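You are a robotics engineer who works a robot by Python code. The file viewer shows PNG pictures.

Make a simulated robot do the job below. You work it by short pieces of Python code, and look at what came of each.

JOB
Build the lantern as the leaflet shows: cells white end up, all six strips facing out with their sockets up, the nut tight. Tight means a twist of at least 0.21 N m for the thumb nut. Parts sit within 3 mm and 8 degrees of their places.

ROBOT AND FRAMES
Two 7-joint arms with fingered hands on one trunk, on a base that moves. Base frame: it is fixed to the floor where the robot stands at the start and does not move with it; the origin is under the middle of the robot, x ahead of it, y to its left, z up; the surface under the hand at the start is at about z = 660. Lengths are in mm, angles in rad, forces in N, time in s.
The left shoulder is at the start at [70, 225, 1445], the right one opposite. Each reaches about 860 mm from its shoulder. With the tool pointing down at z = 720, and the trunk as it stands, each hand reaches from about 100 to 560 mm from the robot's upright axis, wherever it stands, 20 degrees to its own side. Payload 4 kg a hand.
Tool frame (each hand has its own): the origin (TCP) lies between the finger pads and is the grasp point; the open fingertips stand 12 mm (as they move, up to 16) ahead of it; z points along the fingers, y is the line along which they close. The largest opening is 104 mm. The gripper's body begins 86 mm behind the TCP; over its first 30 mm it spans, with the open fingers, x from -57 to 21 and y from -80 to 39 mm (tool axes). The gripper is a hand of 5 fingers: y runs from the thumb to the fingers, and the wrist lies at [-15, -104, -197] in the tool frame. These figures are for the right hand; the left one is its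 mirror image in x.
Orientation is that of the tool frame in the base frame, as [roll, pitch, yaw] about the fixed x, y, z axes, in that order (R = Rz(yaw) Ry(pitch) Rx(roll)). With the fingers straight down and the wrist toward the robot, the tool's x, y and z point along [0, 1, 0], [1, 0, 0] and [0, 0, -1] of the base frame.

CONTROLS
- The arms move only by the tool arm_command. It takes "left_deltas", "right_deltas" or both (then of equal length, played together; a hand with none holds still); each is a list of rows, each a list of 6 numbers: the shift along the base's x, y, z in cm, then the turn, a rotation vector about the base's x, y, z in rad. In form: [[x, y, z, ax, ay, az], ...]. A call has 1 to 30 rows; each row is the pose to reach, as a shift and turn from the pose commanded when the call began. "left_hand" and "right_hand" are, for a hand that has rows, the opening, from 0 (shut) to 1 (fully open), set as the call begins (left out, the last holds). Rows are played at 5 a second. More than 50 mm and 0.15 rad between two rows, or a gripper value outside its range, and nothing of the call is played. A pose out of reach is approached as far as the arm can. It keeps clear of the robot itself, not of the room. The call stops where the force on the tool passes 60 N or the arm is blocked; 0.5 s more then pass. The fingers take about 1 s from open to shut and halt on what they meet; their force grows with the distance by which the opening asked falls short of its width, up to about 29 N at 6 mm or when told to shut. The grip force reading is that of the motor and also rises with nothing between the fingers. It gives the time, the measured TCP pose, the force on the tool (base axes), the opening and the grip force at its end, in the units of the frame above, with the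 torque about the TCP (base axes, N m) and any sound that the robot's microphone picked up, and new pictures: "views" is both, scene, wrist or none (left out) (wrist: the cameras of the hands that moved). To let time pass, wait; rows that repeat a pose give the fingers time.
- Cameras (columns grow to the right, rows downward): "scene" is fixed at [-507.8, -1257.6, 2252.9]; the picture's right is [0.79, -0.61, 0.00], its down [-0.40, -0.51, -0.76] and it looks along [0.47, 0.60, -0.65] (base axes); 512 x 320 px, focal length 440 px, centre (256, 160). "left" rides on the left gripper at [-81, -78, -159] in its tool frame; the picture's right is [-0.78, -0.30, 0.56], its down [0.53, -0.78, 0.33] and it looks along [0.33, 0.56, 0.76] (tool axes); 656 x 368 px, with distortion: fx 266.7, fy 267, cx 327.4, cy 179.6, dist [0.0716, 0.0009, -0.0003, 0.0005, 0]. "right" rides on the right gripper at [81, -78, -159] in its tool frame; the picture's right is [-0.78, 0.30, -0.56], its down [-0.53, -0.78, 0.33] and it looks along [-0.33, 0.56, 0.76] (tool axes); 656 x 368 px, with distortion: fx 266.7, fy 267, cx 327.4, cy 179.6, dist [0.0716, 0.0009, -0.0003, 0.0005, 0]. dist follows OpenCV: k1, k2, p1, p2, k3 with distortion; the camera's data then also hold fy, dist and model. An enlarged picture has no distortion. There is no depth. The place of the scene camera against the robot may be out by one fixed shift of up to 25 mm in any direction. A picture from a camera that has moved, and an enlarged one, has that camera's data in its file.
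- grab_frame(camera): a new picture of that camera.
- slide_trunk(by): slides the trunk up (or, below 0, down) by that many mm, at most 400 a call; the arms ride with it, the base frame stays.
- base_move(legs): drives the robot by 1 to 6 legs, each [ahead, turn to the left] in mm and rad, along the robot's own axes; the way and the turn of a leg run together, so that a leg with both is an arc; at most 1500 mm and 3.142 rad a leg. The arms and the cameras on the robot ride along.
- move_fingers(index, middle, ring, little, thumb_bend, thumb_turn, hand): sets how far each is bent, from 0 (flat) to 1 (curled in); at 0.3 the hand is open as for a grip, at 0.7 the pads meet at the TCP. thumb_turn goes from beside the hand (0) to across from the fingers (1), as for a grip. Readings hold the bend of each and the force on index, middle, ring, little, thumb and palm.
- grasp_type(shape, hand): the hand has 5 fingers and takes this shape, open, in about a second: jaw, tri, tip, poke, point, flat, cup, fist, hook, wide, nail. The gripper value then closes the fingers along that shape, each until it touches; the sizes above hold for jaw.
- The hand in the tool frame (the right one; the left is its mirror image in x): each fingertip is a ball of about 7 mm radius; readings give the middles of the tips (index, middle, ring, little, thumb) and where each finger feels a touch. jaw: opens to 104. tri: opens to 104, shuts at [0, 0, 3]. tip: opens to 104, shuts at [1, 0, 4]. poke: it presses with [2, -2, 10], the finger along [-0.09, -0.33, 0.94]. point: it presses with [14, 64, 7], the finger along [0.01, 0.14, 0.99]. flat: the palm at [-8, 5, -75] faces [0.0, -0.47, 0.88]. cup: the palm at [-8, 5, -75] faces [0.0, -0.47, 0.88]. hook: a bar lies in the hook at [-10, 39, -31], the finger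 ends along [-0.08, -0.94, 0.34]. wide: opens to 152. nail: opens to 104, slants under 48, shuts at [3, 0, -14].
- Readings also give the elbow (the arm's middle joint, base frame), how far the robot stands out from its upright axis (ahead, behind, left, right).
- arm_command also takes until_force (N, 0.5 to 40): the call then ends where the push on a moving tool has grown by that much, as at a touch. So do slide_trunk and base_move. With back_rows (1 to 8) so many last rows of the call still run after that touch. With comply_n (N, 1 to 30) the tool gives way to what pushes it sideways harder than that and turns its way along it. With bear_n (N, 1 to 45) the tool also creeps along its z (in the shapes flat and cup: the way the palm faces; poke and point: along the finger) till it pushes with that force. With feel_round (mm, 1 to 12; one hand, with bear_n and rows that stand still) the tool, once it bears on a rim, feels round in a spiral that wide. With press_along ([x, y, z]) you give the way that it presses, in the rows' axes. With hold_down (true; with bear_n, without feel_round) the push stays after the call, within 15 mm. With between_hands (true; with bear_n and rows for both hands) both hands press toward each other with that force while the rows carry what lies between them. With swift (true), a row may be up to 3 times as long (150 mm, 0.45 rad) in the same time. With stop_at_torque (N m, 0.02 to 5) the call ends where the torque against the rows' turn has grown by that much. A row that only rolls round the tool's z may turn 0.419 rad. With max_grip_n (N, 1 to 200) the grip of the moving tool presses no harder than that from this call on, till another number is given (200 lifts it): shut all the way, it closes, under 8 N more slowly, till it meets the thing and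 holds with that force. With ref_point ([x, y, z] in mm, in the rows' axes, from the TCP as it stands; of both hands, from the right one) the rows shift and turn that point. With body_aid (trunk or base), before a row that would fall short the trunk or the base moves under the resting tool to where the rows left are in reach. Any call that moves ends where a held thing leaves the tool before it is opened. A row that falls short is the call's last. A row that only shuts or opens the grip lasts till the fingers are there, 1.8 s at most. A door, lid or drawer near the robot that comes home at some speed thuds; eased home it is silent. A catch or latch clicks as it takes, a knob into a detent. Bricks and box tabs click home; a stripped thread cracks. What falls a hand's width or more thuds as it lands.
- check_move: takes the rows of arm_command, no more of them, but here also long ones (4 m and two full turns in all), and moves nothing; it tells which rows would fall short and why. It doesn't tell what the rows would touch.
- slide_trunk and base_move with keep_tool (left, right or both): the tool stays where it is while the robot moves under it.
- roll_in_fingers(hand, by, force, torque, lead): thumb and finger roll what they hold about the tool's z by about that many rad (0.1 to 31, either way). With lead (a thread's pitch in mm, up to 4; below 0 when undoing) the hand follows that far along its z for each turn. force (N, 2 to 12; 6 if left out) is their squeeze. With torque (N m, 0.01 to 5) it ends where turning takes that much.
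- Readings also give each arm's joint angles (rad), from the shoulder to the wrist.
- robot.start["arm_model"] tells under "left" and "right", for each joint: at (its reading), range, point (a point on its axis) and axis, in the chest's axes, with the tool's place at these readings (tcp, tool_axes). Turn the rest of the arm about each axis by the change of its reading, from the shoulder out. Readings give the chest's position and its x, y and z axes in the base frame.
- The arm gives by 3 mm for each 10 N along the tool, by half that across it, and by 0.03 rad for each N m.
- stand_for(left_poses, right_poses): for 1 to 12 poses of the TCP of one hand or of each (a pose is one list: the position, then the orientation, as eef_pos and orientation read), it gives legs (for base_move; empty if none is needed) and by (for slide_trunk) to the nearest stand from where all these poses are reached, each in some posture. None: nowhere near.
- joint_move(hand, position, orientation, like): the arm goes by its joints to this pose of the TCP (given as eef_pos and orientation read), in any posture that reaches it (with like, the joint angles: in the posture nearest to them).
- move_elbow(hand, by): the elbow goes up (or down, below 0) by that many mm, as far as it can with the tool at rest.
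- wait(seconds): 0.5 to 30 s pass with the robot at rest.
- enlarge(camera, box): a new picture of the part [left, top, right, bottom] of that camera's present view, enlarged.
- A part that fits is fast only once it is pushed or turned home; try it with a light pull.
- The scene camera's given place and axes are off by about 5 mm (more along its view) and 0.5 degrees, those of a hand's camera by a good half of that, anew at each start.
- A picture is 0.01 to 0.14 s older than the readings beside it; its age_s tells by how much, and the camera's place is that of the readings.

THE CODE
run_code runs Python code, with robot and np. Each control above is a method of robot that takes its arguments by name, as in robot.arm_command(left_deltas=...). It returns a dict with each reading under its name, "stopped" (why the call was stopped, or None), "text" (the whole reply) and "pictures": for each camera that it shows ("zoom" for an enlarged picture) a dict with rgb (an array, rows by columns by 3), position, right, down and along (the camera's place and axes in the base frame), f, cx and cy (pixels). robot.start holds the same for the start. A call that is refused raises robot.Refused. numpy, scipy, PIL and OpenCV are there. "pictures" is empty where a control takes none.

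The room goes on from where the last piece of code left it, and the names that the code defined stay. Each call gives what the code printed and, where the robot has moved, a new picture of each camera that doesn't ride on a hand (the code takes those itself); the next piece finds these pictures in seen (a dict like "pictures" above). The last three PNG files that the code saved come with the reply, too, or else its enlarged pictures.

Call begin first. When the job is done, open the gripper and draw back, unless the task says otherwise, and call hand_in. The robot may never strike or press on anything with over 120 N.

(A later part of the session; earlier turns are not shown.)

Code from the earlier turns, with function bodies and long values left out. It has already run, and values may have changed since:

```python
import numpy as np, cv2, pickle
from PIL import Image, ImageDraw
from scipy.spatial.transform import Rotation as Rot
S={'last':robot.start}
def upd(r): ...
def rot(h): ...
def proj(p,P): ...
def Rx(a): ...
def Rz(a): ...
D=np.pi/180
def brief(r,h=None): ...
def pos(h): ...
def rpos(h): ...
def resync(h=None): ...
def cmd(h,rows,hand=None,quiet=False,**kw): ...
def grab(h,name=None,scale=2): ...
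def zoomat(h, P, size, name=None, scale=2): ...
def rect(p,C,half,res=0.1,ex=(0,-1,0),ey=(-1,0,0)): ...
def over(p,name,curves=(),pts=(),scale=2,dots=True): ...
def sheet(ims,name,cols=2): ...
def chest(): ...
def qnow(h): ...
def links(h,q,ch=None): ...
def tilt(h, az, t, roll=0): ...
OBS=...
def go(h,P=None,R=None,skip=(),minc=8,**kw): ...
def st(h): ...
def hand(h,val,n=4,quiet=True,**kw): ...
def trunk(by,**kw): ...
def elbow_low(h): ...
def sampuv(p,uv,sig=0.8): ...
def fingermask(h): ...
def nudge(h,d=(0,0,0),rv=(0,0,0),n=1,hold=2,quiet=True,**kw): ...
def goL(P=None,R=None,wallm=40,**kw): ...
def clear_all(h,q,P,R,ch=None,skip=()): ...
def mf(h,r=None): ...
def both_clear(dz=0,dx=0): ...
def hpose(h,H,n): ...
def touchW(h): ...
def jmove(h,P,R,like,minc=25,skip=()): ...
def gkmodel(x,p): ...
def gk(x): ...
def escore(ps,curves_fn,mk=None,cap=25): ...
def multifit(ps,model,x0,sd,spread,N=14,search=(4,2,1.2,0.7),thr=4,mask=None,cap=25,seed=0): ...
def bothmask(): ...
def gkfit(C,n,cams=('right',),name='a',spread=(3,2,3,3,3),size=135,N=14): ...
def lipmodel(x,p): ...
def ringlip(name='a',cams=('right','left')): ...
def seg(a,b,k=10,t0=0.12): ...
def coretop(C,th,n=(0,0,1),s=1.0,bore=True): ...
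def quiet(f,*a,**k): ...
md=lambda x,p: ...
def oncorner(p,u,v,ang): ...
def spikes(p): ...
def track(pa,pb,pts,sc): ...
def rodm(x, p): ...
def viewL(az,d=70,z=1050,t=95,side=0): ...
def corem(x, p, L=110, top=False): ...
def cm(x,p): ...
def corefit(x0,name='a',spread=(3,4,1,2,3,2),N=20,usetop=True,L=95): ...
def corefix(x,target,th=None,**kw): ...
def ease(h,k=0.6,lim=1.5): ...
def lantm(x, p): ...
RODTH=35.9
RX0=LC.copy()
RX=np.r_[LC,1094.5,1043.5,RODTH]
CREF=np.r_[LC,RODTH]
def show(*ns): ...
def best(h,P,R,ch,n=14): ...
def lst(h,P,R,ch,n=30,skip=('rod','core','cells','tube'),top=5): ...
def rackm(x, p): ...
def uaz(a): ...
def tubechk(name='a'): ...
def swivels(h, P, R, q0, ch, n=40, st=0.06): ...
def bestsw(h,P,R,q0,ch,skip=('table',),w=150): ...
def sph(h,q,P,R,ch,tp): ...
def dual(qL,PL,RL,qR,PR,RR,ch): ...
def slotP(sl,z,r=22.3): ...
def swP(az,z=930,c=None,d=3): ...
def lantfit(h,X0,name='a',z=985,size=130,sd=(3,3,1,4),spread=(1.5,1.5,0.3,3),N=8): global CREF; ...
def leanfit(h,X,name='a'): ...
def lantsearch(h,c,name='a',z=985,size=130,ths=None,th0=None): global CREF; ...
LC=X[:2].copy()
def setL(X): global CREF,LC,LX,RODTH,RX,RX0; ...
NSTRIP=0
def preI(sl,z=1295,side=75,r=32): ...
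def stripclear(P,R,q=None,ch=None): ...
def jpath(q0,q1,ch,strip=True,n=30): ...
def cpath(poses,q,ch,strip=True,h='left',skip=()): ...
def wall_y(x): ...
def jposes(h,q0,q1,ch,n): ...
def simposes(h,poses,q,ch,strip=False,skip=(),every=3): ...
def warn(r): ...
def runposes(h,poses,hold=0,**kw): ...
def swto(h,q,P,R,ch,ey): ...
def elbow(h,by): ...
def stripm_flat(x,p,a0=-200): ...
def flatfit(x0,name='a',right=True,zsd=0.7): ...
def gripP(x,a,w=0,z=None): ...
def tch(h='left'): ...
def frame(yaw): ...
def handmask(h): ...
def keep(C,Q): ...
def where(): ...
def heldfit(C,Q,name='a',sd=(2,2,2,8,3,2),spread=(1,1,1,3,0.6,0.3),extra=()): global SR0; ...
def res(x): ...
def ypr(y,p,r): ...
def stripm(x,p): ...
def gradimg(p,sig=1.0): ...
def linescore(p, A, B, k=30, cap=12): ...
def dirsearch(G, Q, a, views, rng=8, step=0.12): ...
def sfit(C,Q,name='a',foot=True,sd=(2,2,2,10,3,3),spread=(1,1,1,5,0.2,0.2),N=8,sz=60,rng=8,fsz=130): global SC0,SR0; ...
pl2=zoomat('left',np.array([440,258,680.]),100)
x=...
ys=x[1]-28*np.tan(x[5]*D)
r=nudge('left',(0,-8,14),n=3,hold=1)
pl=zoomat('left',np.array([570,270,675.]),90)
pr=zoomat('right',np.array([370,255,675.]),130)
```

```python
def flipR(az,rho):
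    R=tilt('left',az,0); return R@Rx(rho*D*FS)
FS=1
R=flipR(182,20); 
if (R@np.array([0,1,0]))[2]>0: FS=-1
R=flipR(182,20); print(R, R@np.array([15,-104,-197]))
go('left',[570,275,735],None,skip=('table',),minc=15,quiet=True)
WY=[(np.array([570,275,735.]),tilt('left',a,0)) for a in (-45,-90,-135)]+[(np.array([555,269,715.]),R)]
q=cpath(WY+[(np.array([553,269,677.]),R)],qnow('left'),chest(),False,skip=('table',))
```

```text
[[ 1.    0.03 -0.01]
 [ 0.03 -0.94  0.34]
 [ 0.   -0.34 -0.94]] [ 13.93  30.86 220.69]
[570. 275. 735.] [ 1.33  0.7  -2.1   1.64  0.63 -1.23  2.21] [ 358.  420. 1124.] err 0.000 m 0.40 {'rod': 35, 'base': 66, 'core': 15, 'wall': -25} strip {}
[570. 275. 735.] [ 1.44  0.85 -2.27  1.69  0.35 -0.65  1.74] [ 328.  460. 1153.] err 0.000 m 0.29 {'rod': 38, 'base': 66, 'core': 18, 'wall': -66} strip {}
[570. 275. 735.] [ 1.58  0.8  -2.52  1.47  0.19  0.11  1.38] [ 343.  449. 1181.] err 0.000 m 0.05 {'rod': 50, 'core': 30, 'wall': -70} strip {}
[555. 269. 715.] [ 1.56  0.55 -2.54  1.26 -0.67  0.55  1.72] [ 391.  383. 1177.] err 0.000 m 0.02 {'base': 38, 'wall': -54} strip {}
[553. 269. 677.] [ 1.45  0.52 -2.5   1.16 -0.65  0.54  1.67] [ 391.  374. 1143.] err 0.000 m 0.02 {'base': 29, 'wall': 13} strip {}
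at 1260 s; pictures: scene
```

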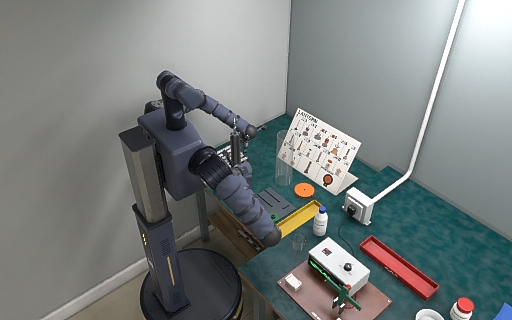

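```python
ch=chest(); PA=np.array([580,330,740.])
q=cpath([(PA,tilt('left',0,0))],qnow('left'),ch,False,skip=('table',))
qs=swivels('left',PA,tilt('left',0,0),q,ch,n=70)
for k in qs[::6]: print(np.round(k,2),links('left',k,ch)[1].round(),{a:round(v) for a,v in clear_all('left',k,PA,tilt('left',0,0),ch).items() if v<60})
q=swto('left',q,PA,tilt('left',0,0),ch,270)
WY=[(np.array([580,320,740.]),tilt('left',-45,0)),(np.array([575,300,740.]),tilt('left',-90,0)),(np.array([570,280,740.]),flipR(-135,10)),(np.array([555,269,715.]),R)]
q=cpath(WY+[(np.array([553,269,677.]),R)],q,ch,False,skip=('table',))
```

```text
[580. 330. 740.] [ 1.26  0.62 -1.91  1.32  0.99 -1.51  2.5 ] [ 367.  398. 1104.] err 0.000 m 0.40 {'rod': 64, 'core': 44, 'wall': -3} strip {}
[ 1.57  0.42 -2.52  1.32  1.41 -1.18  2.63] [ 409.  344. 1178.] {'wall': 52}
[ 1.46  0.52 -2.28  1.32  1.23 -1.32  2.6 ] [ 393.  372. 1151.] {'wall': 23}
[ 1.33  0.6  -2.04  1.32  1.07 -1.45  2.54] [ 376.  391. 1120.] {'wall': 4}
[ 1.19  0.64 -1.78  1.32  0.91 -1.56  2.46] [ 359.  402. 1088.] {'wall': -7}
[ 1.04  0.65 -1.53  1.32  0.75 -1.66  2.38] [ 341.  405. 1057.] {'wall': -10}
[ 0.89  0.63 -1.28  1.32  0.58 -1.74  2.28] [ 323.  400. 1025.] {'wall': -6}
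[ 0.76  0.58 -1.04  1.32  0.4  -1.8   2.16] [306. 388. 995.] {'wall': 6}
[ 0.64  0.5  -0.81  1.32  0.21 -1.84  2.03] [291. 369. 966.] {'wall': 25}
[ 0.55  0.4  -0.59  1.32 -0.   -1.85  1.89] [277. 342. 941.] {'wall': 51}
[ 0.48  0.29 -0.39  1.32 -0.22 -1.84  1.74] [266. 308. 921.] {'core': 50}
[ 0.44  0.15 -0.19  1.32 -0.44 -1.79  1.6 ] [259. 268. 908.] {'rod': 56, 'core': 36}
[ 0.43  0.01  0.01  1.32 -0.65 -1.71  1.46] [256. 225. 903.] {'rod': 37, 'core': 17}
[ 0.44 -0.14  0.21  1.32 -0.85 -1.6   1.35] [259. 180. 908.] {'rod': 16, 'core': -4}
[ 0.49 -0.28  0.42  1.32 -1.05 -1.47  1.26] [267. 138. 922.] {'rod': -5, 'core': -25}
[580. 320. 740.] [ 0.31  0.51 -0.46  1.61 -0.02 -1.44  1.23] [209. 376. 923.] err 0.000 m 0.18 {'rod': 68, 'core': 48, 'wall': 15} strip {}
[575. 300. 740.] [ 0.29  0.77 -0.57  1.67  0.46 -0.96  0.6 ] [190. 446. 967.] err 0.000 m 0.56 {'core': 53, 'wall': -55} strip {}
[570. 280. 740.] [ 0.58  0.8  -0.8   1.44  1.15 -1.01 -0.43] [ 246.  450. 1003.] err 0.000 m 0.84 {'core': 53, 'wall': -67} strip {}
[555. 269. 715.] [ 0.73  0.68 -0.97  1.27  1.26 -1.25 -1.15] [ 290.  418. 1005.] err 0.000 m 0.75 {'base': 38, 'wall': -58} strip {}
[553. 269. 677.] [ 0.7   0.63 -0.99  1.16  1.25 -1.18 -1.22] [290. 404. 992.] err 0.000 m 0.75 {'base': 29, 'wall': -24} strip {}
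at 1260 s; pictures: none, as the robot has not moved
```

```python
go('right',[400,-10,940],tilt('right',75,60),minc=25,quiet=True)
both_clear(245)
r=trunk(245); warn(r)
goL([593,270,965],tilt('left',0,0),minc=15,wallm=15,quiet=True); st('left')
qs=swivels('left',pos('left'),rot('left'),qnow('left'),chest(),n=70); print(max(links('left',k)[1][1] for k in qs))
for i in range(4):
    r=elbow('left',-45)
    if r['stands out'][2]>452: break
```

```text
left {'wall': 23} [array([ 380.,  372., 1339.]), array([ 553.,  172., 1177.])]
right {} [array([ 177., -450., 1210.]), array([ 254., -155., 1270.])]
left pos [569.6 275.2 979.2] rpy [-179.9   -0.2  179.9] F [0.2, 0.1, 0.0] T [-0.02, 0.03, -0.02] gap 33.9 ff [0.0, 0.0, 0.0, 0.0, 0.0, 0.1]
right pos [ 402.2   -9.9 1183.4] rpy [-179.9  -59.5   75. ] F [-0.7, 0.3, -0.5] T [-0.03, -0.02, -0.03] gap 30.7 ff [0.0, 0.1, 0.1, 0.0, 0.0, 0.0]
   chest [31.0, -0.4, 1440.0] [-935.0, 5.0]
    left q [ 1.22  0.45 -1.9   1.18  1.01 -1.53  2.54] elbow [387.5, 346.4, 1328.4] out [598.0, 270.0, 428.0, 522.0] chest [31.0, -0.9, 1440.0]
354.06741199292986
    left q [ 1.04  0.47 -1.56  1.18  0.76 -1.66  2.43] elbow [365.2, 356.6, 1287.3] out [599.0, 270.0, 426.0, 522.0] chest [30.6, 0.4, 1440.1]
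    left q [ 0.84  0.44 -1.2   1.18  0.47 -1.76  2.27] elbow [339.1, 346.8, 1242.1] out [599.0, 270.0, 428.0, 522.0] chest [30.2, 0.4, 1439.8]
    left q [ 0.65  0.32 -0.78  1.18  0.08 -1.83  2.04] elbow [303.4, 311.5, 1193.6] out [596.0, 270.0, 396.0, 522.0] chest [30.3, 0.4, 1439.6]
    left q [ 0.53  0.15 -0.43  1.18 -0.29 -1.8   1.81] elbow [284.3, 262.5, 1169.2] out [591.0, 270.0, 338.0, 522.0] chest [30.3, 0.0, 1439.9]
at 1270 s; pictures: scene
```

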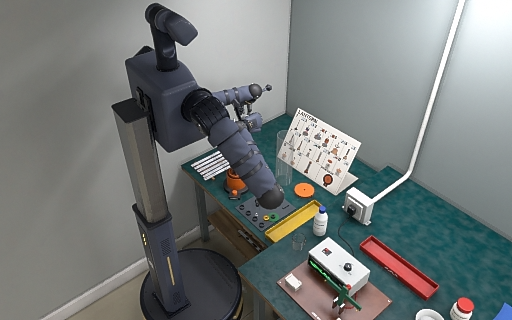

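```python
for P,Rr in [([590,285,985],tilt('left',-40,0)),([580,270,990],tilt('left',-85,0)),([570,265,985],flipR(-130,10)),([555,269,965],flipR(182,20))]:
    r=goL(P,Rr,minc=12,quiet=True); warn(r); st('left')
print(elbow_low('left')); both_clear(-250)
```

```text
left q [ 0.37  0.41 -0.51  1.56 -0.11 -1.54  1.32] elbow [231.1, 342.4, 1159.7] out [603.0, 270.0, 424.0, 521.0] chest [30.1, 0.1, 1441.1]
    tuck [ 219.  361. 1164.] -> [ 196.3  278.8 1126.5] tcp off [-0.4 -0.1 -0.1]
    left q [ 0.18  0.43 -0.25  1.7   0.21 -1.17  0.41] elbow [178.4, 356.0, 1149.8] out [608.0, 270.0, 429.0, 521.0] chest [30.3, 0.7, 1440.4]
    tuck [ 183.  373. 1156.] -> [ 177.4  264.2 1119.9] tcp off [ 0.4 -1.5  1.3]
    left q [ 0.32  0.34 -0.09  1.49  0.63 -1.4  -0.62] elbow [219.1, 331.0, 1153.5] out [606.0, 270.0, 396.0, 522.0] chest [30.1, -0.7, 1440.3]
    left q [ 0.49  0.43 -0.36  1.28  0.83 -1.57 -1.33] elbow [263.3, 353.3, 1179.5] out [587.0, 270.0, 427.0, 522.0] chest [30.2, -0.5, 1440.3]
(array([ 263.66,  250.59, 1153.24]), array([ 262.23,  353.2 , 1181.77]))
left {'base': 38, 'cells': 84, 'table': 32, 'wall': 40} [array([262., 353., 932.]), array([568., 301., 935.])]
right {} [array([ 175., -449.,  959.]), array([ 254., -155., 1021.])]
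at 1280 s; pictures: scene
```

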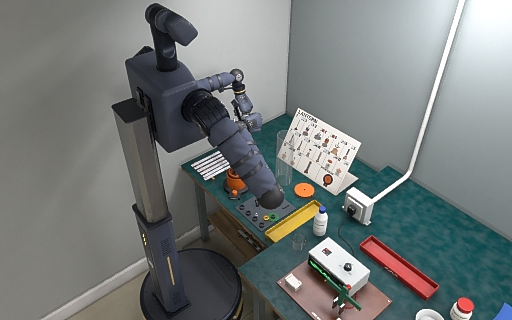

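```python
elbow('left',-14); hand('left',0.19,3); tch()
r=trunk(-255); warn(r)
pl=grab('left','a'); zoomat('left',np.array([555,270,675.]),100,'b')
```

```text
left q [ 0.46  0.36 -0.24  1.28  0.72 -1.63 -1.38] elbow [259.5, 333.9, 1171.9] out [586.0, 270.0, 403.0, 522.0] chest [30.0, -1.2, 1439.9]
   tips [[-8.6, 17.2, 4.1], [8.6, 16.9, 4.3]] [0.5, -18.5, 3.3] touch None ff [0.0, 0.0, 0.1, 0.0, 0.0, 0.0]
left pos [555.5 269.2 711.3] rpy [-160.2   -0.1    1.9] F [0.1, 0.0, 0.6] T [-0.03, 0.02, 0.01] gap 21.5 ff [0.0, 0.1, 0.1, 0.1, 0.1, 0.0]
right pos [400.7  -9.7 929.9] rpy [-179.9  -60.1   75.1] F [-0.4, 0.1, 0.3] T [0.0, -0.01, 0.01] gap 30.7 ff [0.0, 0.1, 0.1, 0.1, 0.0, 0.0]
   chest [29.7, -0.2, 1188.6] [-680.0, 260.0]
at 1285 s; pictures: scene, a.png, b.png
```

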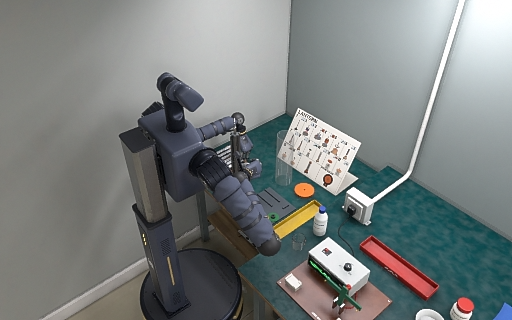

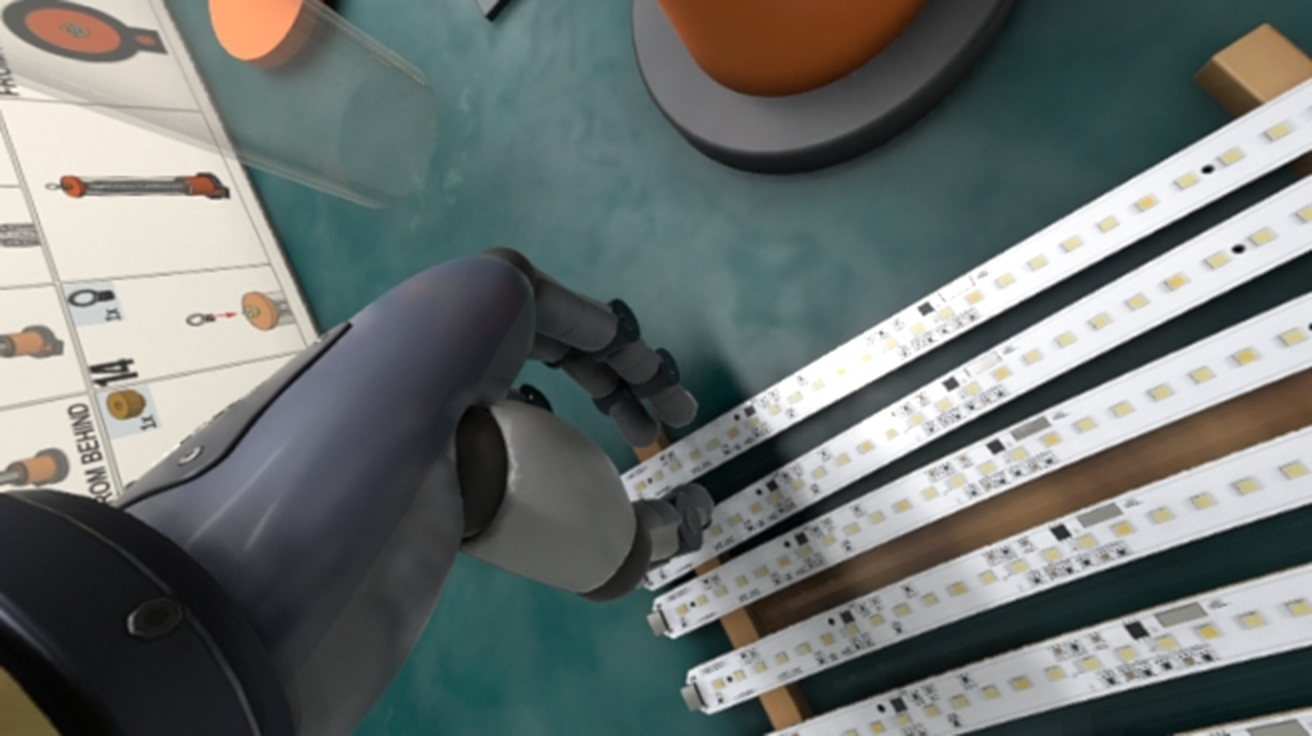

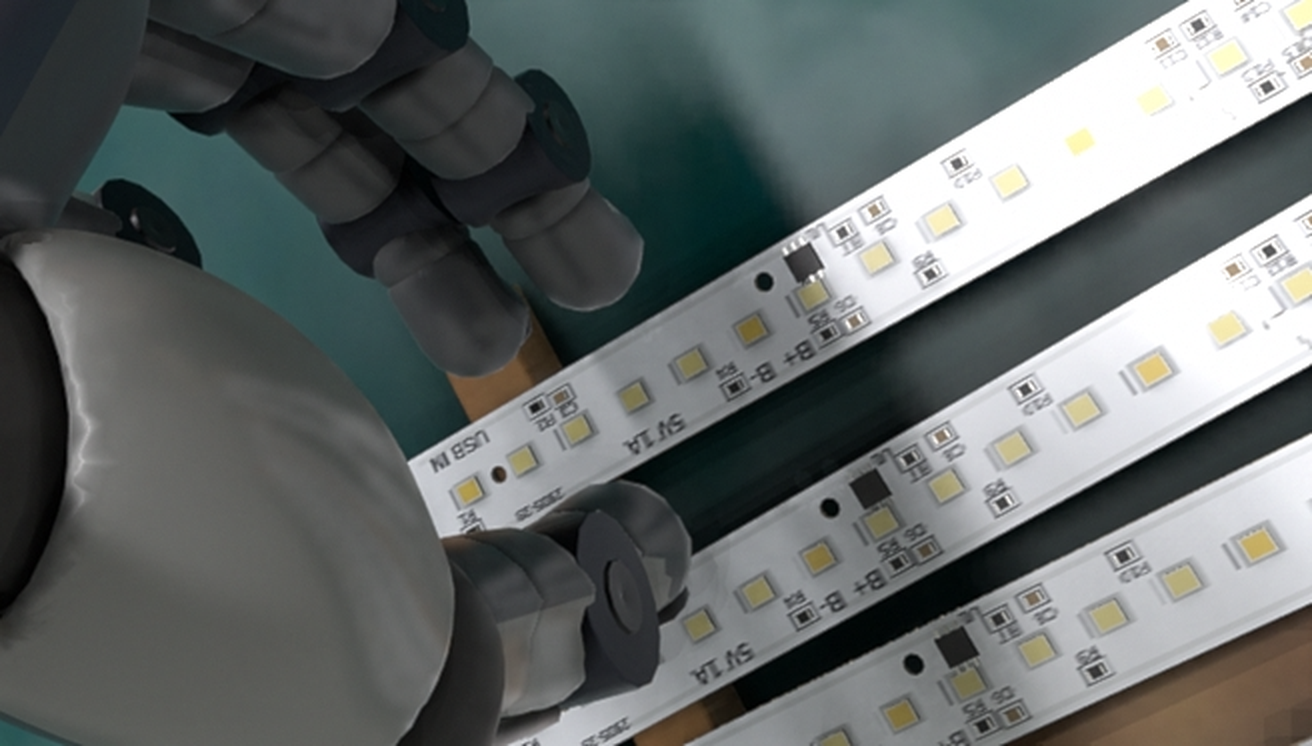

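```python
def lanes(p,x,y0=235,y1=430,z=674.0,thr=150):
    ys=np.arange(y0,y1,0.1); B=[]
    for dx in (-3,-1.5,0,1.5,3):
        uv=proj(p,np.c_[np.full_like(ys,x+dx),ys,np.full_like(ys,z)]); B.append(sampuv(p,uv).min(-1))
    b=np.max(B,0); thr=min(thr,0.72*np.percentile(b,92)); m=np.r_[0,b>thr,0].astype(int); d=np.diff(m); s=np.where(d==1)[0]; e=np.where(d==-1)[0]-1; runs=[]
    for i,j in zip(s,e):
        if runs and ys[i]-runs[-1][1]<1.5: runs[-1][1]=ys[j]
        else: runs.append([ys[i],ys[j]])
    return [(round((a+b)/2,1),round(b-a,1)) for a,b in runs if b-a>3]
pz=zoomat('left',np.array([535,280,675.]),130)
for x in (555,530,500,470): print(x,lanes(pz,x,240,340))
for x in (450,400,375): print(x,lanes(pl,x,240,340))
Image.fromarray(rect(pl,np.array([480,310,674.]),(110,150),res=0.4)).save('a.png')
```

```text
555 [(np.float64(270.4), np.float64(15.8)), (np.float64(299.9), np.float64(16.2)), (np.float64(320.7), np.float64(16.1))]
530 [(np.float64(269.5), np.float64(16.1)), (np.float64(293.2), np.float64(6.4)), (np.float64(302.6), np.float64(6.3)), (np.float64(314.7), np.float64(6.1)), (np.float64(324.2), np.float64(6.3))]
500 [(np.float64(268.7), np.float64(16.5)), (np.float64(296.0), np.float64(16.5)), (np.float64(318.4), np.float64(16.2))]
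470 [(np.float64(268.0), np.float64(16.4)), (np.float64(294.0), np.float64(16.6)), (np.float64(317.1), np.float64(16.3))]
450 [(np.float64(267.2), np.float64(16.6)), (np.float64(292.4), np.float64(16.7)), (np.float64(316.1), np.float64(16.3))]
400 [(np.float64(265.8), np.float64(16.3)), (np.float64(289.0), np.float64(16.5)), (np.float64(314.1), np.float64(16.3)), (np.float64(337.7), np.float64(4.4))]
375 [(np.float64(265.2), np.float64(16.1)), (np.float64(290.4), np.float64(22.6)), (np.float64(323.1), np.float64(24.5))]
at 1285 s; pictures: a.png
```

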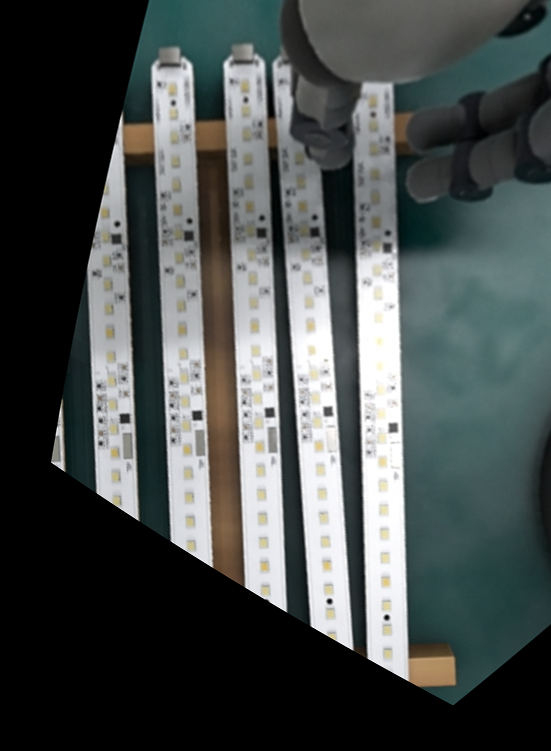

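```python
ZR=672.6
FL=dict(x=520,y=269.3,yaw=1.7,rev=True)
def flipP(w,z,rho=20):
    az=FL['yaw']+(180 if FL['rev'] else 0); R=flipR(az,rho); f=tilt('left',az,0)[:,1]
    M=np.array([FL['x'],FL['y'],ZR+z])+f*w; return M-R@np.array([0,0,3.6]),R
def goM(w,z,rho=20,v=None,n=3,hold=1,**kw):
    P,R=flipP(w,z,rho); P0,R0=pos('left'),rot('left'); rv=Rot.from_matrix(R@R0.T).as_rotvec()
    rows=[[float(a) for a in np.r_[(P-P0)*k/n/10,rv*k/n]] for k in range(1,n+1)]
    r=cmd('left',rows+[rows[-1]]*hold,hand=v,quiet=True,**kw); warn(r); return r
def Mnow():
    az=FL['yaw']+(180 if FL['rev'] else 0); f=tilt('left',az,0)[:,1]; o=np.array([FL['x'],FL['y'],ZR]); T=np.array(S['last']['left_fingertips'],float)@rot('left').T+rpos('left')-o
    print('   F',[(round(t@f,1),round(t[2],1)) for t in T[:2]],'T',(round(T[4]@f,1),round(T[4][2],1)),'ff',S['last']['left_finger forces'],'F',mf('left'))
goL(*flipP(1,14),skip=('table',),minc=12,step=12,hold=1); Mnow()
pz=zoomat('left',np.array([500,275,675.]),90); print(lanes(pz,500,245,320),lanes(pz,470,245,320))
r=goM(1,2.0,n=8,hold=0,until_force=2.5); print(r['stopped']); upd(robot.wait(seconds=0.5)); Mnow()
zoomat('left',np.array([FL['x']-8,FL['y'],675.]),60,'a');
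```

```text
Traceback (most recent call last):
  File "code307", line 13, in <module>
    goL(*flipP(1,14),skip=('table',),minc=12,step=12,hold=1); Mnow()
    ~~~^^^^^^^^^^^^^^^^^^^^^^^^^^^^^^^^^^^^^^^^^^^^^^^^^^^^^
RuntimeError: TOO CLOSE {'base': 7}
at 1285 s; pictures: none, as the robot has not moved
```

```python
TAB=233.
def setL(X):
    global LC,RODTH,RX,RX0,CREF,LX
    LX=np.array(X); LC=LX[:2].copy(); RODTH=LX[3]; RX0=LC.copy(); RX=np.r_[LC,1094.5,1043.5,RODTH]; CREF=np.r_[LC,RODTH]
    OBS['rod']=(*LC,8,660,1096); OBS['core']=(*LC,28,660,1043 if NSTRIP else 1005); OBS['base']=(*LC,72,660,683); OBS['cells']=(*LC,50,660,766); OBS['tab']=(*(LC+80*uaz(TAB)[:2]),34,660,705)
setL(LX)
goL(*flipP(1,14),skip=('table',),minc=12,step=12,hold=1); Mnow()
pz=zoomat('left',np.array([500,275,675.]),90); print(lanes(pz,500,245,320),lanes(pz,470,245,320))
r=goM(1,2.0,n=8,hold=0,until_force=2.5); print(r['stopped']); upd(robot.wait(seconds=0.5)); Mnow()
zoomat('left',np.array([FL['x']-8,FL['y'],675.]),60,'a');
```

```text
left pos [519.1 268.5 688.2] rpy [-160.2    0.     1.9] F [0.6, -0.1, 0.0] T [-0.01, 0.03, 0.01] gap 21.5 ff [0.0, 0.0, 0.0, 0.0, 0.0, 0.1]
    elbow [226.1, 339.3, 900.6] pred [226. 338. 904.] q [ 0.34  0.38 -0.24  1.39  0.72 -1.59 -1.36] {}
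   F [(np.float64(15.6), np.float64(5.9)), (np.float64(15.2), np.float64(5.8))] T (np.float64(-17.8), np.float64(18.8)) ff [0.0, 0.0, 0.0, 0.0, 0.0, 0.1] F [ 0.6 -0.1  0. ]
[(np.float64(268.9), np.float64(15.9)), (np.float64(296.3), np.float64(16.3)), (np.float64(315.3), np.float64(9.2))] [(np.float64(268.0), np.float64(16.3)), (np.float64(294.1), np.float64(16.3)), (np.float64(314.6), np.float64(10.5))]
None
   F [(np.float64(17.6), np.float64(-4.2)), (np.float64(17.3), np.float64(-4.3))] T (np.float64(-15.7), np.float64(8.7)) ff [0.0, 0.0, 0.0, 0.0, 0.1, 0.0] F [ 0.06 -0.1   0.03]
at 1289 s; pictures: scene, a.png
```

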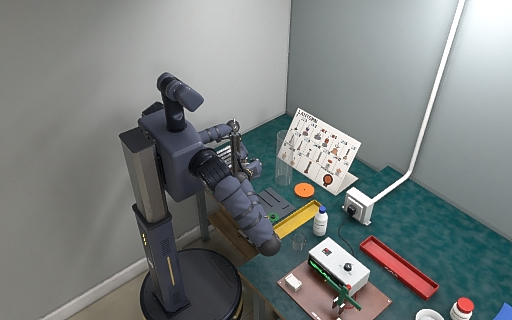

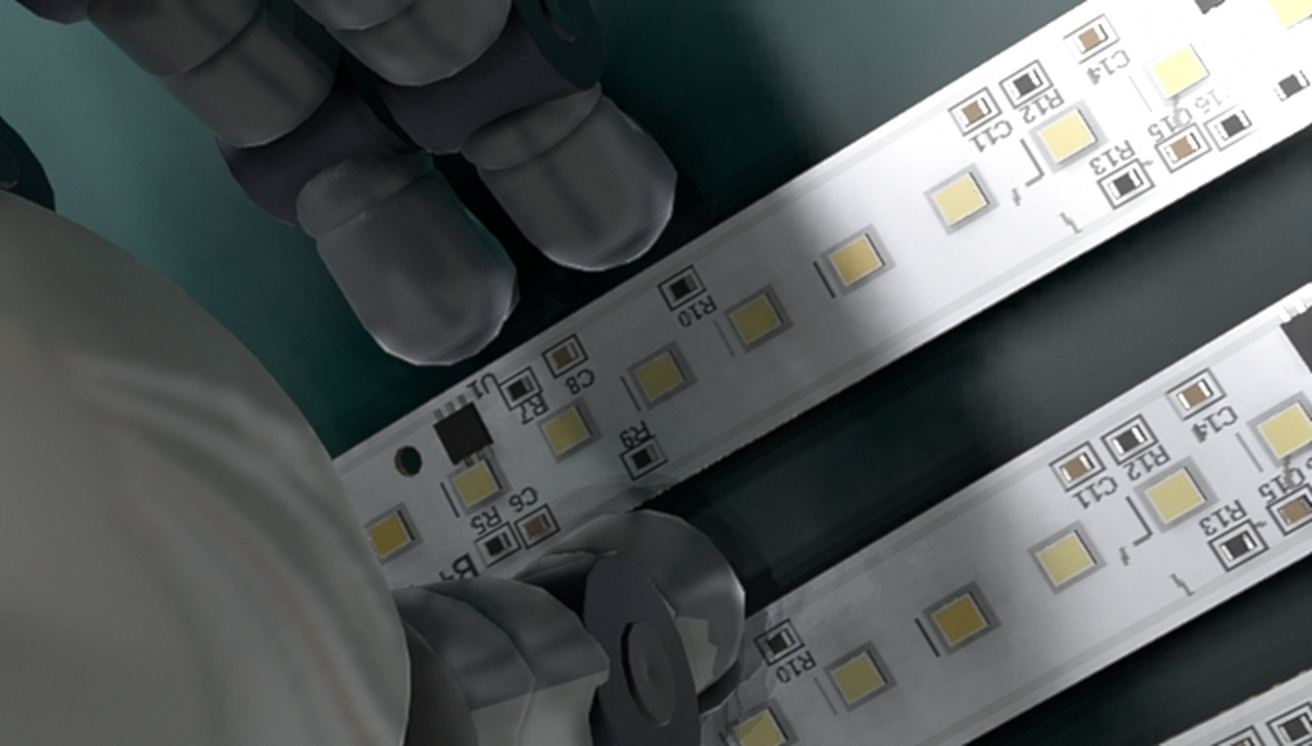

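```python
ims=[]
def snap(): ims.append(over(zoomat('left',np.array([FL['x']-8,FL['y'],677.]),50),None,scale=1.3))
r=goM(0.9,1.0,v=0.13,n=2,hold=3,max_grip_n=6); Mnow(); snap()
r=goM(-1.0,2.0,v=0.095,n=2,hold=3,max_grip_n=6); Mnow(); snap()
r=goM(-2.5,3.5,v=0.06,n=2,hold=3,max_grip_n=6); Mnow(); snap()
sheet(ims,'a')
```

```text
F [(np.float64(12.3), np.float64(-2.7)), (np.float64(13.2), np.float64(-1.5))] T (np.float64(-6.6), np.float64(7.0)) ff [0.7, 0.6, 0.0, 0.0, 2.4, 0.0] F [-0.08  0.38  1.59]
   F [(np.float64(11.2), np.float64(-1.4)), (np.float64(10.9), np.float64(0.4))] T (np.float64(-7.8), np.float64(7.6)) ff [1.1, 0.9, 0.0, 0.0, 2.9, 0.1] F [0.17 0.05 1.16]
   F [(np.float64(6.7), np.float64(-0.1)), (np.float64(6.9), np.float64(-0.1))] T (np.float64(-10.1), np.float64(7.3)) ff [1.5, 1.3, 0.0, 0.0, 3.8, 0.0] F [0.   0.15 0.71]
at 1293 s; pictures: scene, a.png
```

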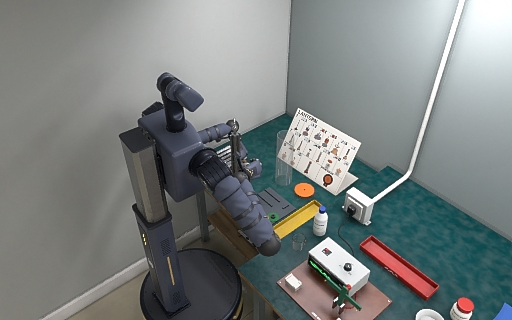

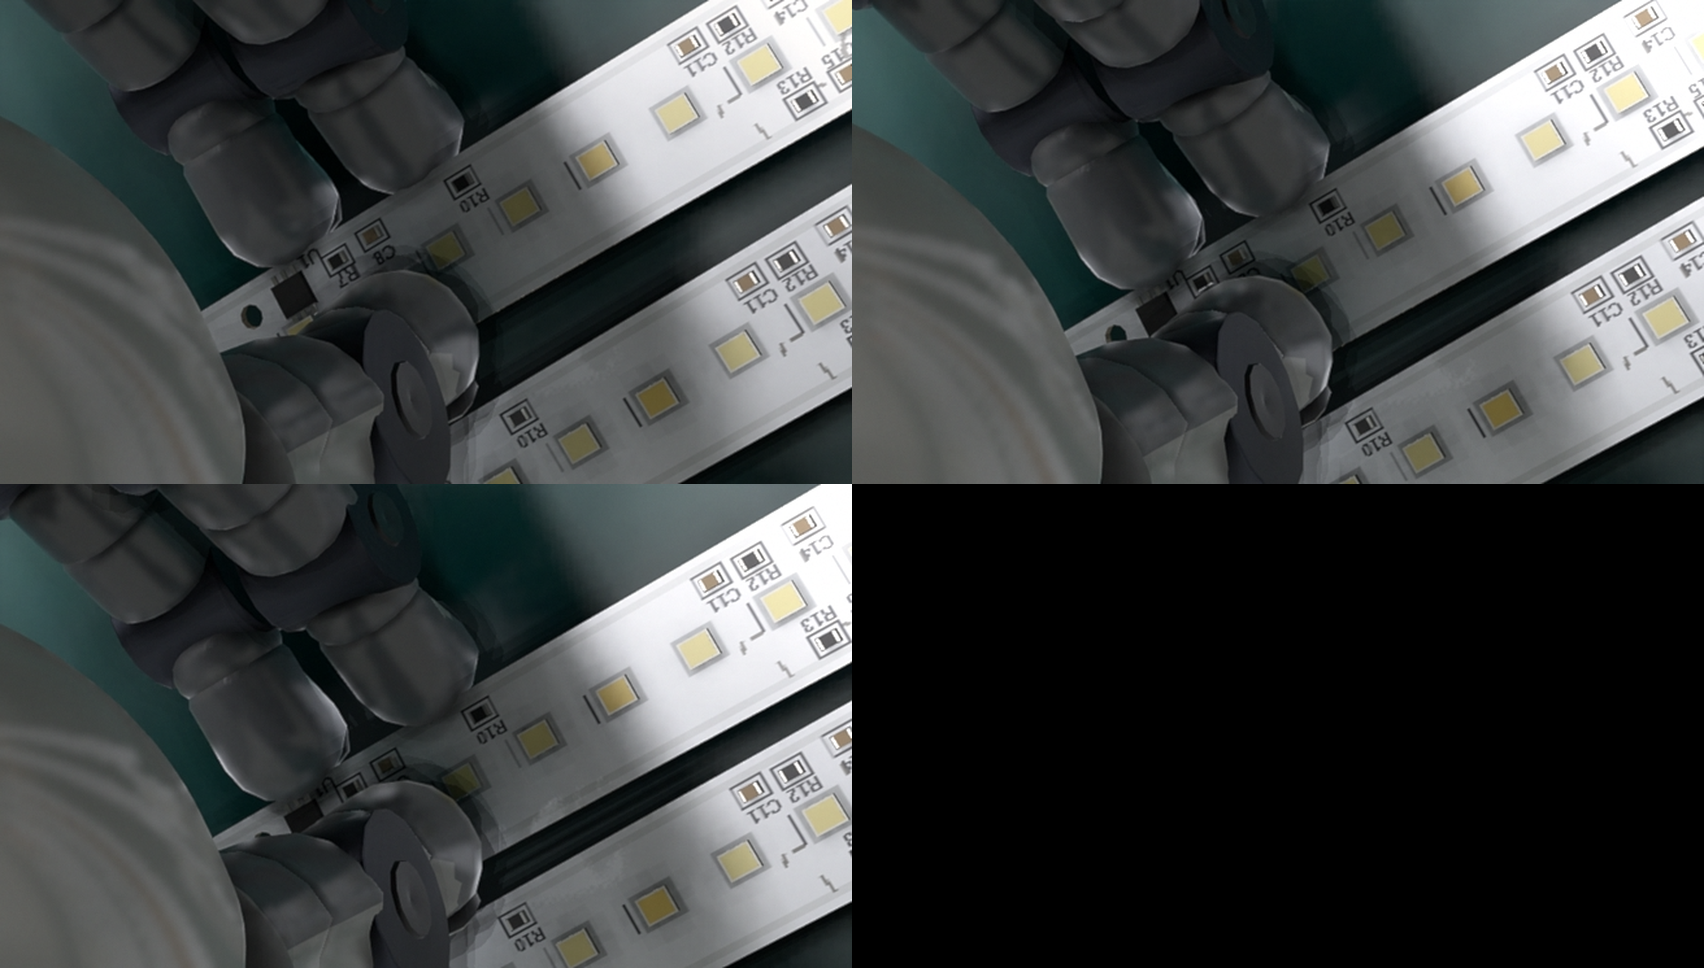

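```python
r=hand('left',0.2,4); Mnow()
r=goM(-2.5,12,n=3); 
pz=zoomat('left',np.array([500,275,675.]),90); L1=lanes(pz,495,245,320); L2=lanes(pz,460,245,320); print(L1,L2)
r=goM(4,12,n=2); r=goM(4,3,n=3,hold=1); Mnow()
r=goM(4,-4,n=10,hold=0,until_force=3); print(r['stopped']); upd(robot.wait(seconds=0.6)); Mnow(); print(S['last'].get('left_touch'), rpos('left'))
zoomat('left',np.array([FL['x']-8,FL['y'],675.]),60,'a');
```

```text
F [(np.float64(12.9), np.float64(-4.1)), (np.float64(13.8), np.float64(-4.1))] T (np.float64(-19.5), np.float64(9.6)) ff [0.0, 0.0, 0.0, 0.0, 0.1, 0.0] F [-0.07 -0.14  0.43]
[(np.float64(278.8), np.float64(16.0)), (np.float64(298.0), np.float64(15.8)), (np.float64(315.2), np.float64(9.3))] [(np.float64(277.8), np.float64(16.4)), (np.float64(296.5), np.float64(16.4)), (np.float64(314.4), np.float64(11.0))]
   F [(np.float64(19.2), np.float64(-4.7)), (np.float64(20.1), np.float64(-4.8))] T (np.float64(-13.1), np.float64(9.0)) ff [0.0, 0.0, 0.1, 0.0, 0.1, 0.1] F [ 0.6  0.1 -0.8]
STOPPED stopped in row 6 (left hand): the force on the tool changed by as much as was asked; the commanded pose now lies on the row's line, as far along as the tool got
stopped in row 6 (left hand): the force on the tool changed by as much as was asked; the commanded pose now lies on the row's line, as far along as the tool got
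   F [(np.float64(19.3), np.float64(-4.2)), (np.float64(20.2), np.float64(-4.1))] T (np.float64(-13.0), np.float64(9.6)) ff [0.3, 0.0, 0.1, 0.0, 0.1, 0.2] F [-0.06  0.06  0.47]
None [519.3 264.4 678.7]
at 1300 s; pictures: scene, a.png
```

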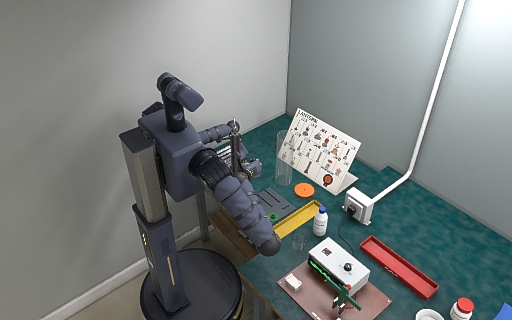

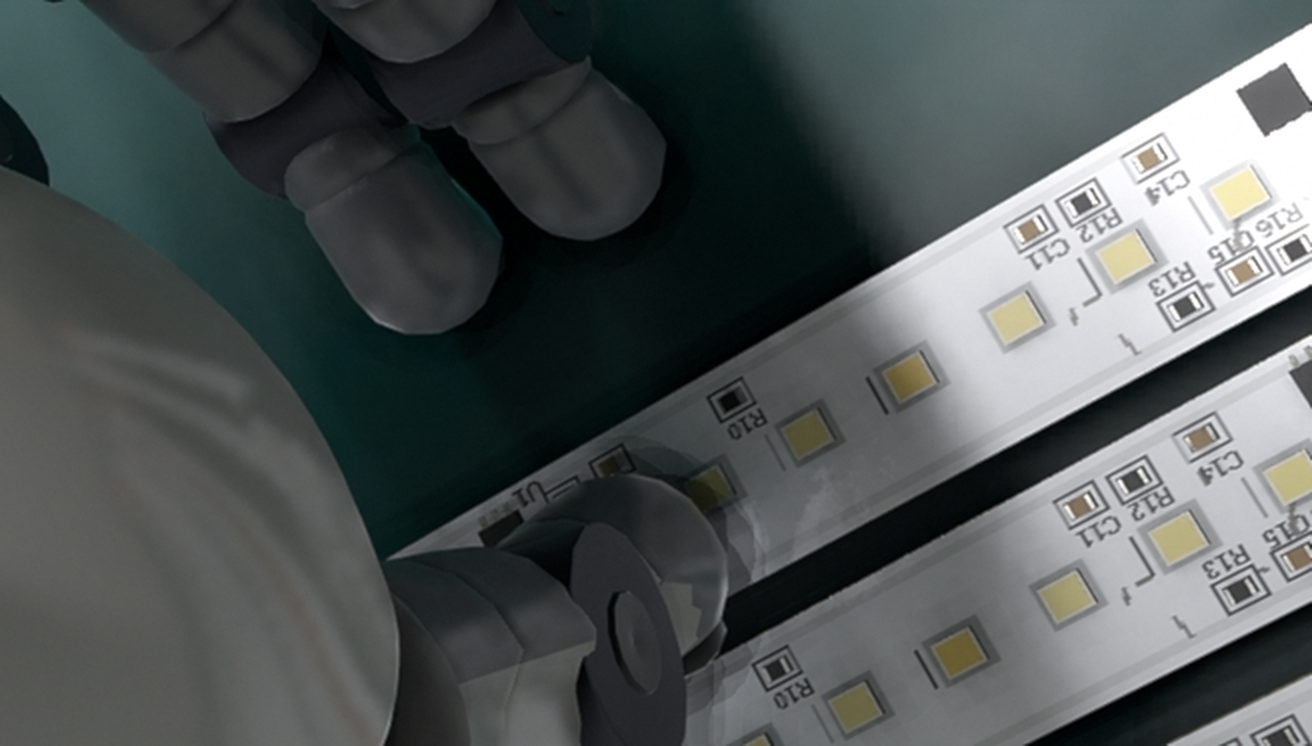

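```python
def goF(pts,rho=20,v=None,hold=1,**kw):
    # pts: places (w,z) of the finger tips' middles
    az=FL['yaw']+(180 if FL['rev'] else 0); f=tilt('left',az,0)[:,1]; vv=FL['v'] if v is None else v; FL['v']=vv
    tf=np.array([0,(15.4+102*vv)/2-0.4,4.0]); poses=[]
    for pt in pts:
        R=flipR(az,pt[2] if len(pt)>2 else rho); poses.append((np.array([FL['x'],FL['y'],ZR+pt[1]])+f*pt[0]-R@tf,R))
    P0,R0=pos('left'),rot('left'); rows=[[float(a) for a in np.r_[(P-P0)/10,Rot.from_matrix(R@R0.T).as_rotvec()]] for P,R in poses]
    r=cmd('left',rows+[rows[-1]]*hold,hand=v,quiet=True,**kw); warn(r); return r
def Mnow():
    az=FL['yaw']+(180 if FL['rev'] else 0); f=tilt('left',az,0)[:,1]; o=np.array([FL['x'],FL['y'],ZR]); T=np.array(S['last']['left_fingertips'],float)@rot('left').T+rpos('left')-o
    print('   F',np.round([(t@f,t[2]) for t in T[:2]],1).tolist(),'T',np.round([T[4]@f,T[4][2]],1),'ff',S['last']['left_finger forces'],'F',mf('left'))
nudge('left',(0,0,8),n=1,hold=0)
FL.update(x=510,y=279.2,yaw=1.7,v=0.2); ims=[]
goF([(22,8),(22,8),(22,8)],v=0.35); goF([(20,2),(19,-2),(18,-4)],hold=2); Mnow()
goF([(16,-4.2),(14,-4.2),(12.5,-4.2)],hold=1); Mnow(); snap()
goF([(12.2,-3),(12,-2),(11.6,-1),(11.2,0),(10.8,1)],hold=1); Mnow(); snap()
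goF([(10.2,2),(9.5,3),(8.8,4),(8,4.8),(7,5.5),(6,6)],hold=1); Mnow(); snap()
sheet(ims,'a')
```

```text
F [[18.3, -4.0], [18.8, -3.8]] T [-29.   14.2] ff [0.0, 0.0, 0.0, 0.0, 0.0, 0.0] F [-0.01  0.49 -0.15]
   F [[12.0, -4.5], [12.4, -4.1]] T [-35.5  13.3] ff [0.1, 0.0, 0.0, 0.0, 0.1, 0.0] F [ 0.6 -0.8  0.7]
   F [[11.2, 1.2], [11.8, 1.7]] T [-36.   19.6] ff [0.0, 0.1, 0.1, 0.0, 0.0, 0.0] F [-0.1 -1.3  0.9]
   F [[6.6, 7.0], [7.1, 7.4]] T [-40.8  26.4] ff [0.0, 0.0, 0.0, 0.1, 0.0, 0.0] F [-0.8  0.4 -0.5]
at 1306 s; pictures: scene, a.png
```

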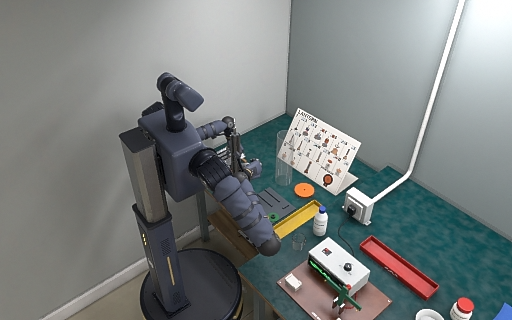

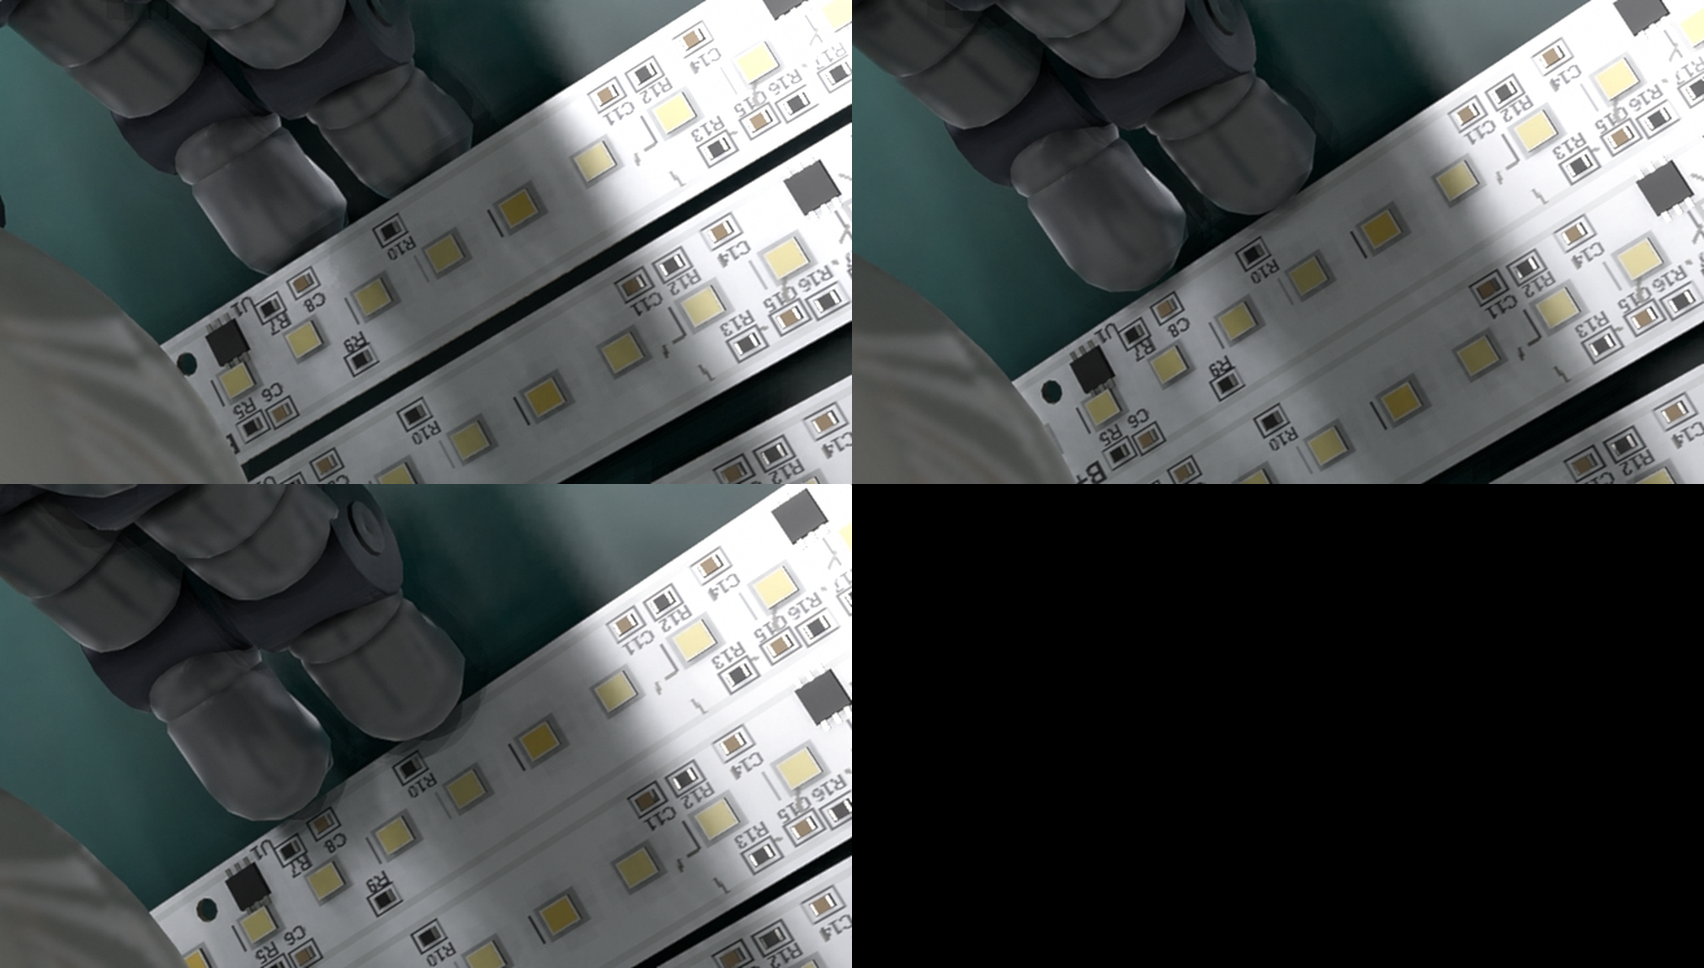

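```python
def lanesX(xs,y0=240,y1=345,size=110):
    pz=zoomat('left',np.array([np.mean(xs),(y0+y1)/2-10,675.]),size); out=[lanes(pz,x,y0,y1) for x in xs]
    for x,o in zip(xs,out): print('   x',x,[(float(a),float(b)) for a,b in o])
    return out
goF([(6,12),(6,16,15),(6,16,10)]); L=lanesX((485,455))
yc=L[0][0][0]-L[0][0][1]/2+8+25*0.03; print(yc); FL['y']=yc
goF([(1,14,10),(1,11,10)],hold=1); Mnow()
r=cmd('left',[[0]*6]*3,bear_n=1.5,quiet=True); Mnow()
r=cmd('left',[[0,-0.25*k,0,0,0,0] for k in range(1,9)],bear_n=1.5,quiet=True); Mnow()
resync('left'); nudge('left',(0,0,10),n=2,hold=1); L=lanesX((485,455)); ims=[]; grab('left','a');
```

```text
x 485 [(288.0, 23.3), (305.1, 5.7)]
   x 455 [(299.6, 50.1), (341.0, 7.7)]
285.1
   F [[0.4, 10.9], [0.7, 11.4]] T [-49.7  21.9] ff [0.1, 0.0, 0.0, 0.0, 0.1, 0.0] F [ 0.6 -0.5 -0.7]
   F [[1.1, 10.1], [1.4, 10.6]] T [-49.   21.1] ff [2.6, 0.0, 0.0, 0.0, 0.0, 0.0] F [-0.29 -0.35  0.28]
   F [[21.1, 9.8], [20.4, 10.9]] T [-28.9  20.9] ff [0.0, 1.7, 0.0, 0.0, 0.1, 0.1] F [-0.7 -0.9  1.3]
   x 485 [(274.5, 16.2)]
   x 455 [(273.3, 16.6), (308.4, 34.4), (341.6, 6.6)]
at 1312 s; pictures: scene, a.png
```

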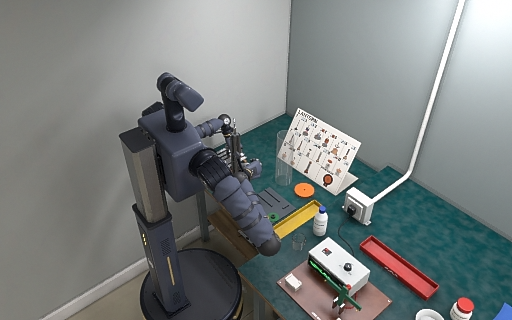

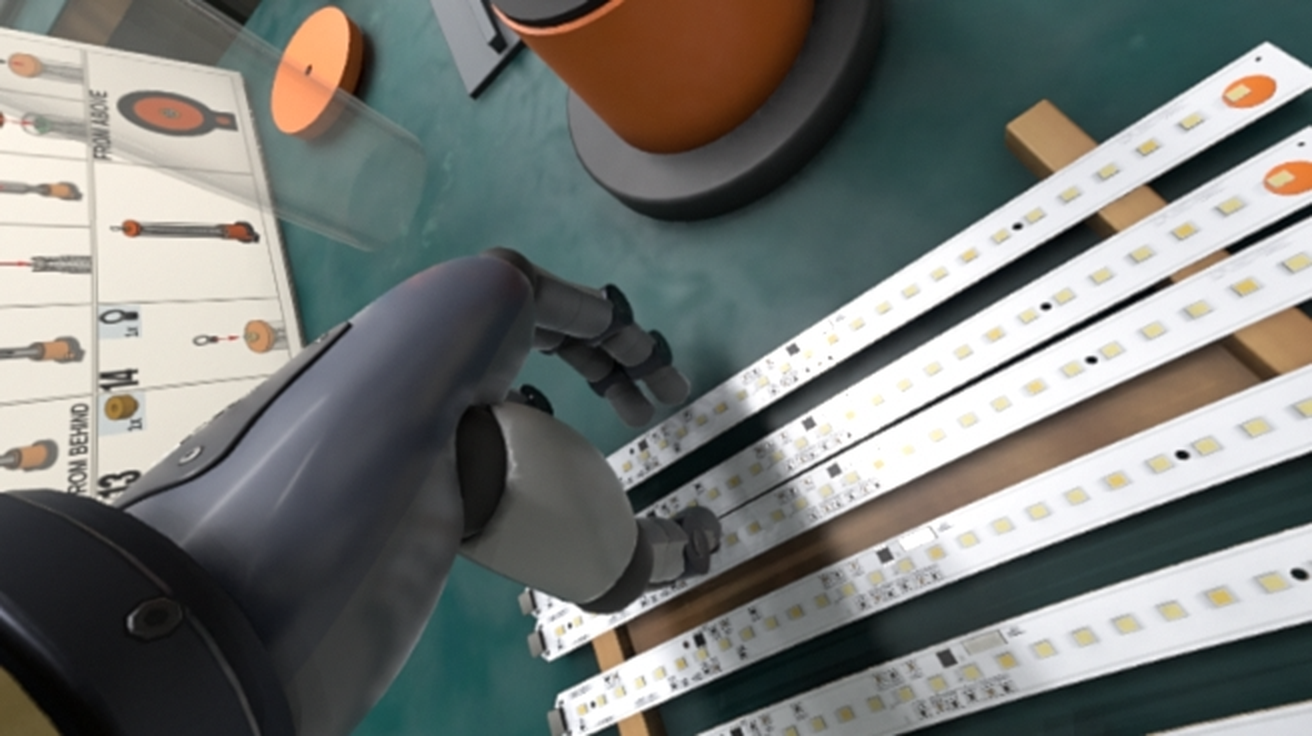

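```python
def drag(dist):
    goF([(-2,16,5),(-2,11.5,5)],hold=1)
    r=cmd('left',[[0]*6]*3,bear_n=1.5,quiet=True); Mnow()
    f=tilt('left',FL['yaw']+(180 if FL['rev'] else 0),0)[:,1]; n=int(np.ceil(dist/2.5))
    r=cmd('left',[[*(f*dist*k/n/10),0,0,0] for k in range(1,n+1)],bear_n=1.5,quiet=True); Mnow()
    resync('left'); nudge('left',(0,0,10),n=2,hold=1)
FL['y']=275.5; drag(13); L=lanesX((475,440)); zoomat('left',np.array([490,280,675.]),120,'a');
```

```text
F [[-2.2, 9.2], [-2.7, 9.4]] T [-53.   16.5] ff [0.0, 1.1, 0.0, 0.0, 0.1, 0.0] F [ 0.1  -0.03  0.86]
   F [[9.3, 9.8], [10.1, 9.8]] T [-40.   16.3] ff [3.1, 0.1, 0.1, 0.0, 0.0, 0.0] F [-0.1  1.5  3.4]
   x 475 [(266.9, 16.3), (308.9, 33.9)]
   x 440 [(265.5, 16.4), (298.1, 16.5), (316.2, 16.4), (340.9, 8.0)]
at 1317 s; pictures: scene, a.png
```

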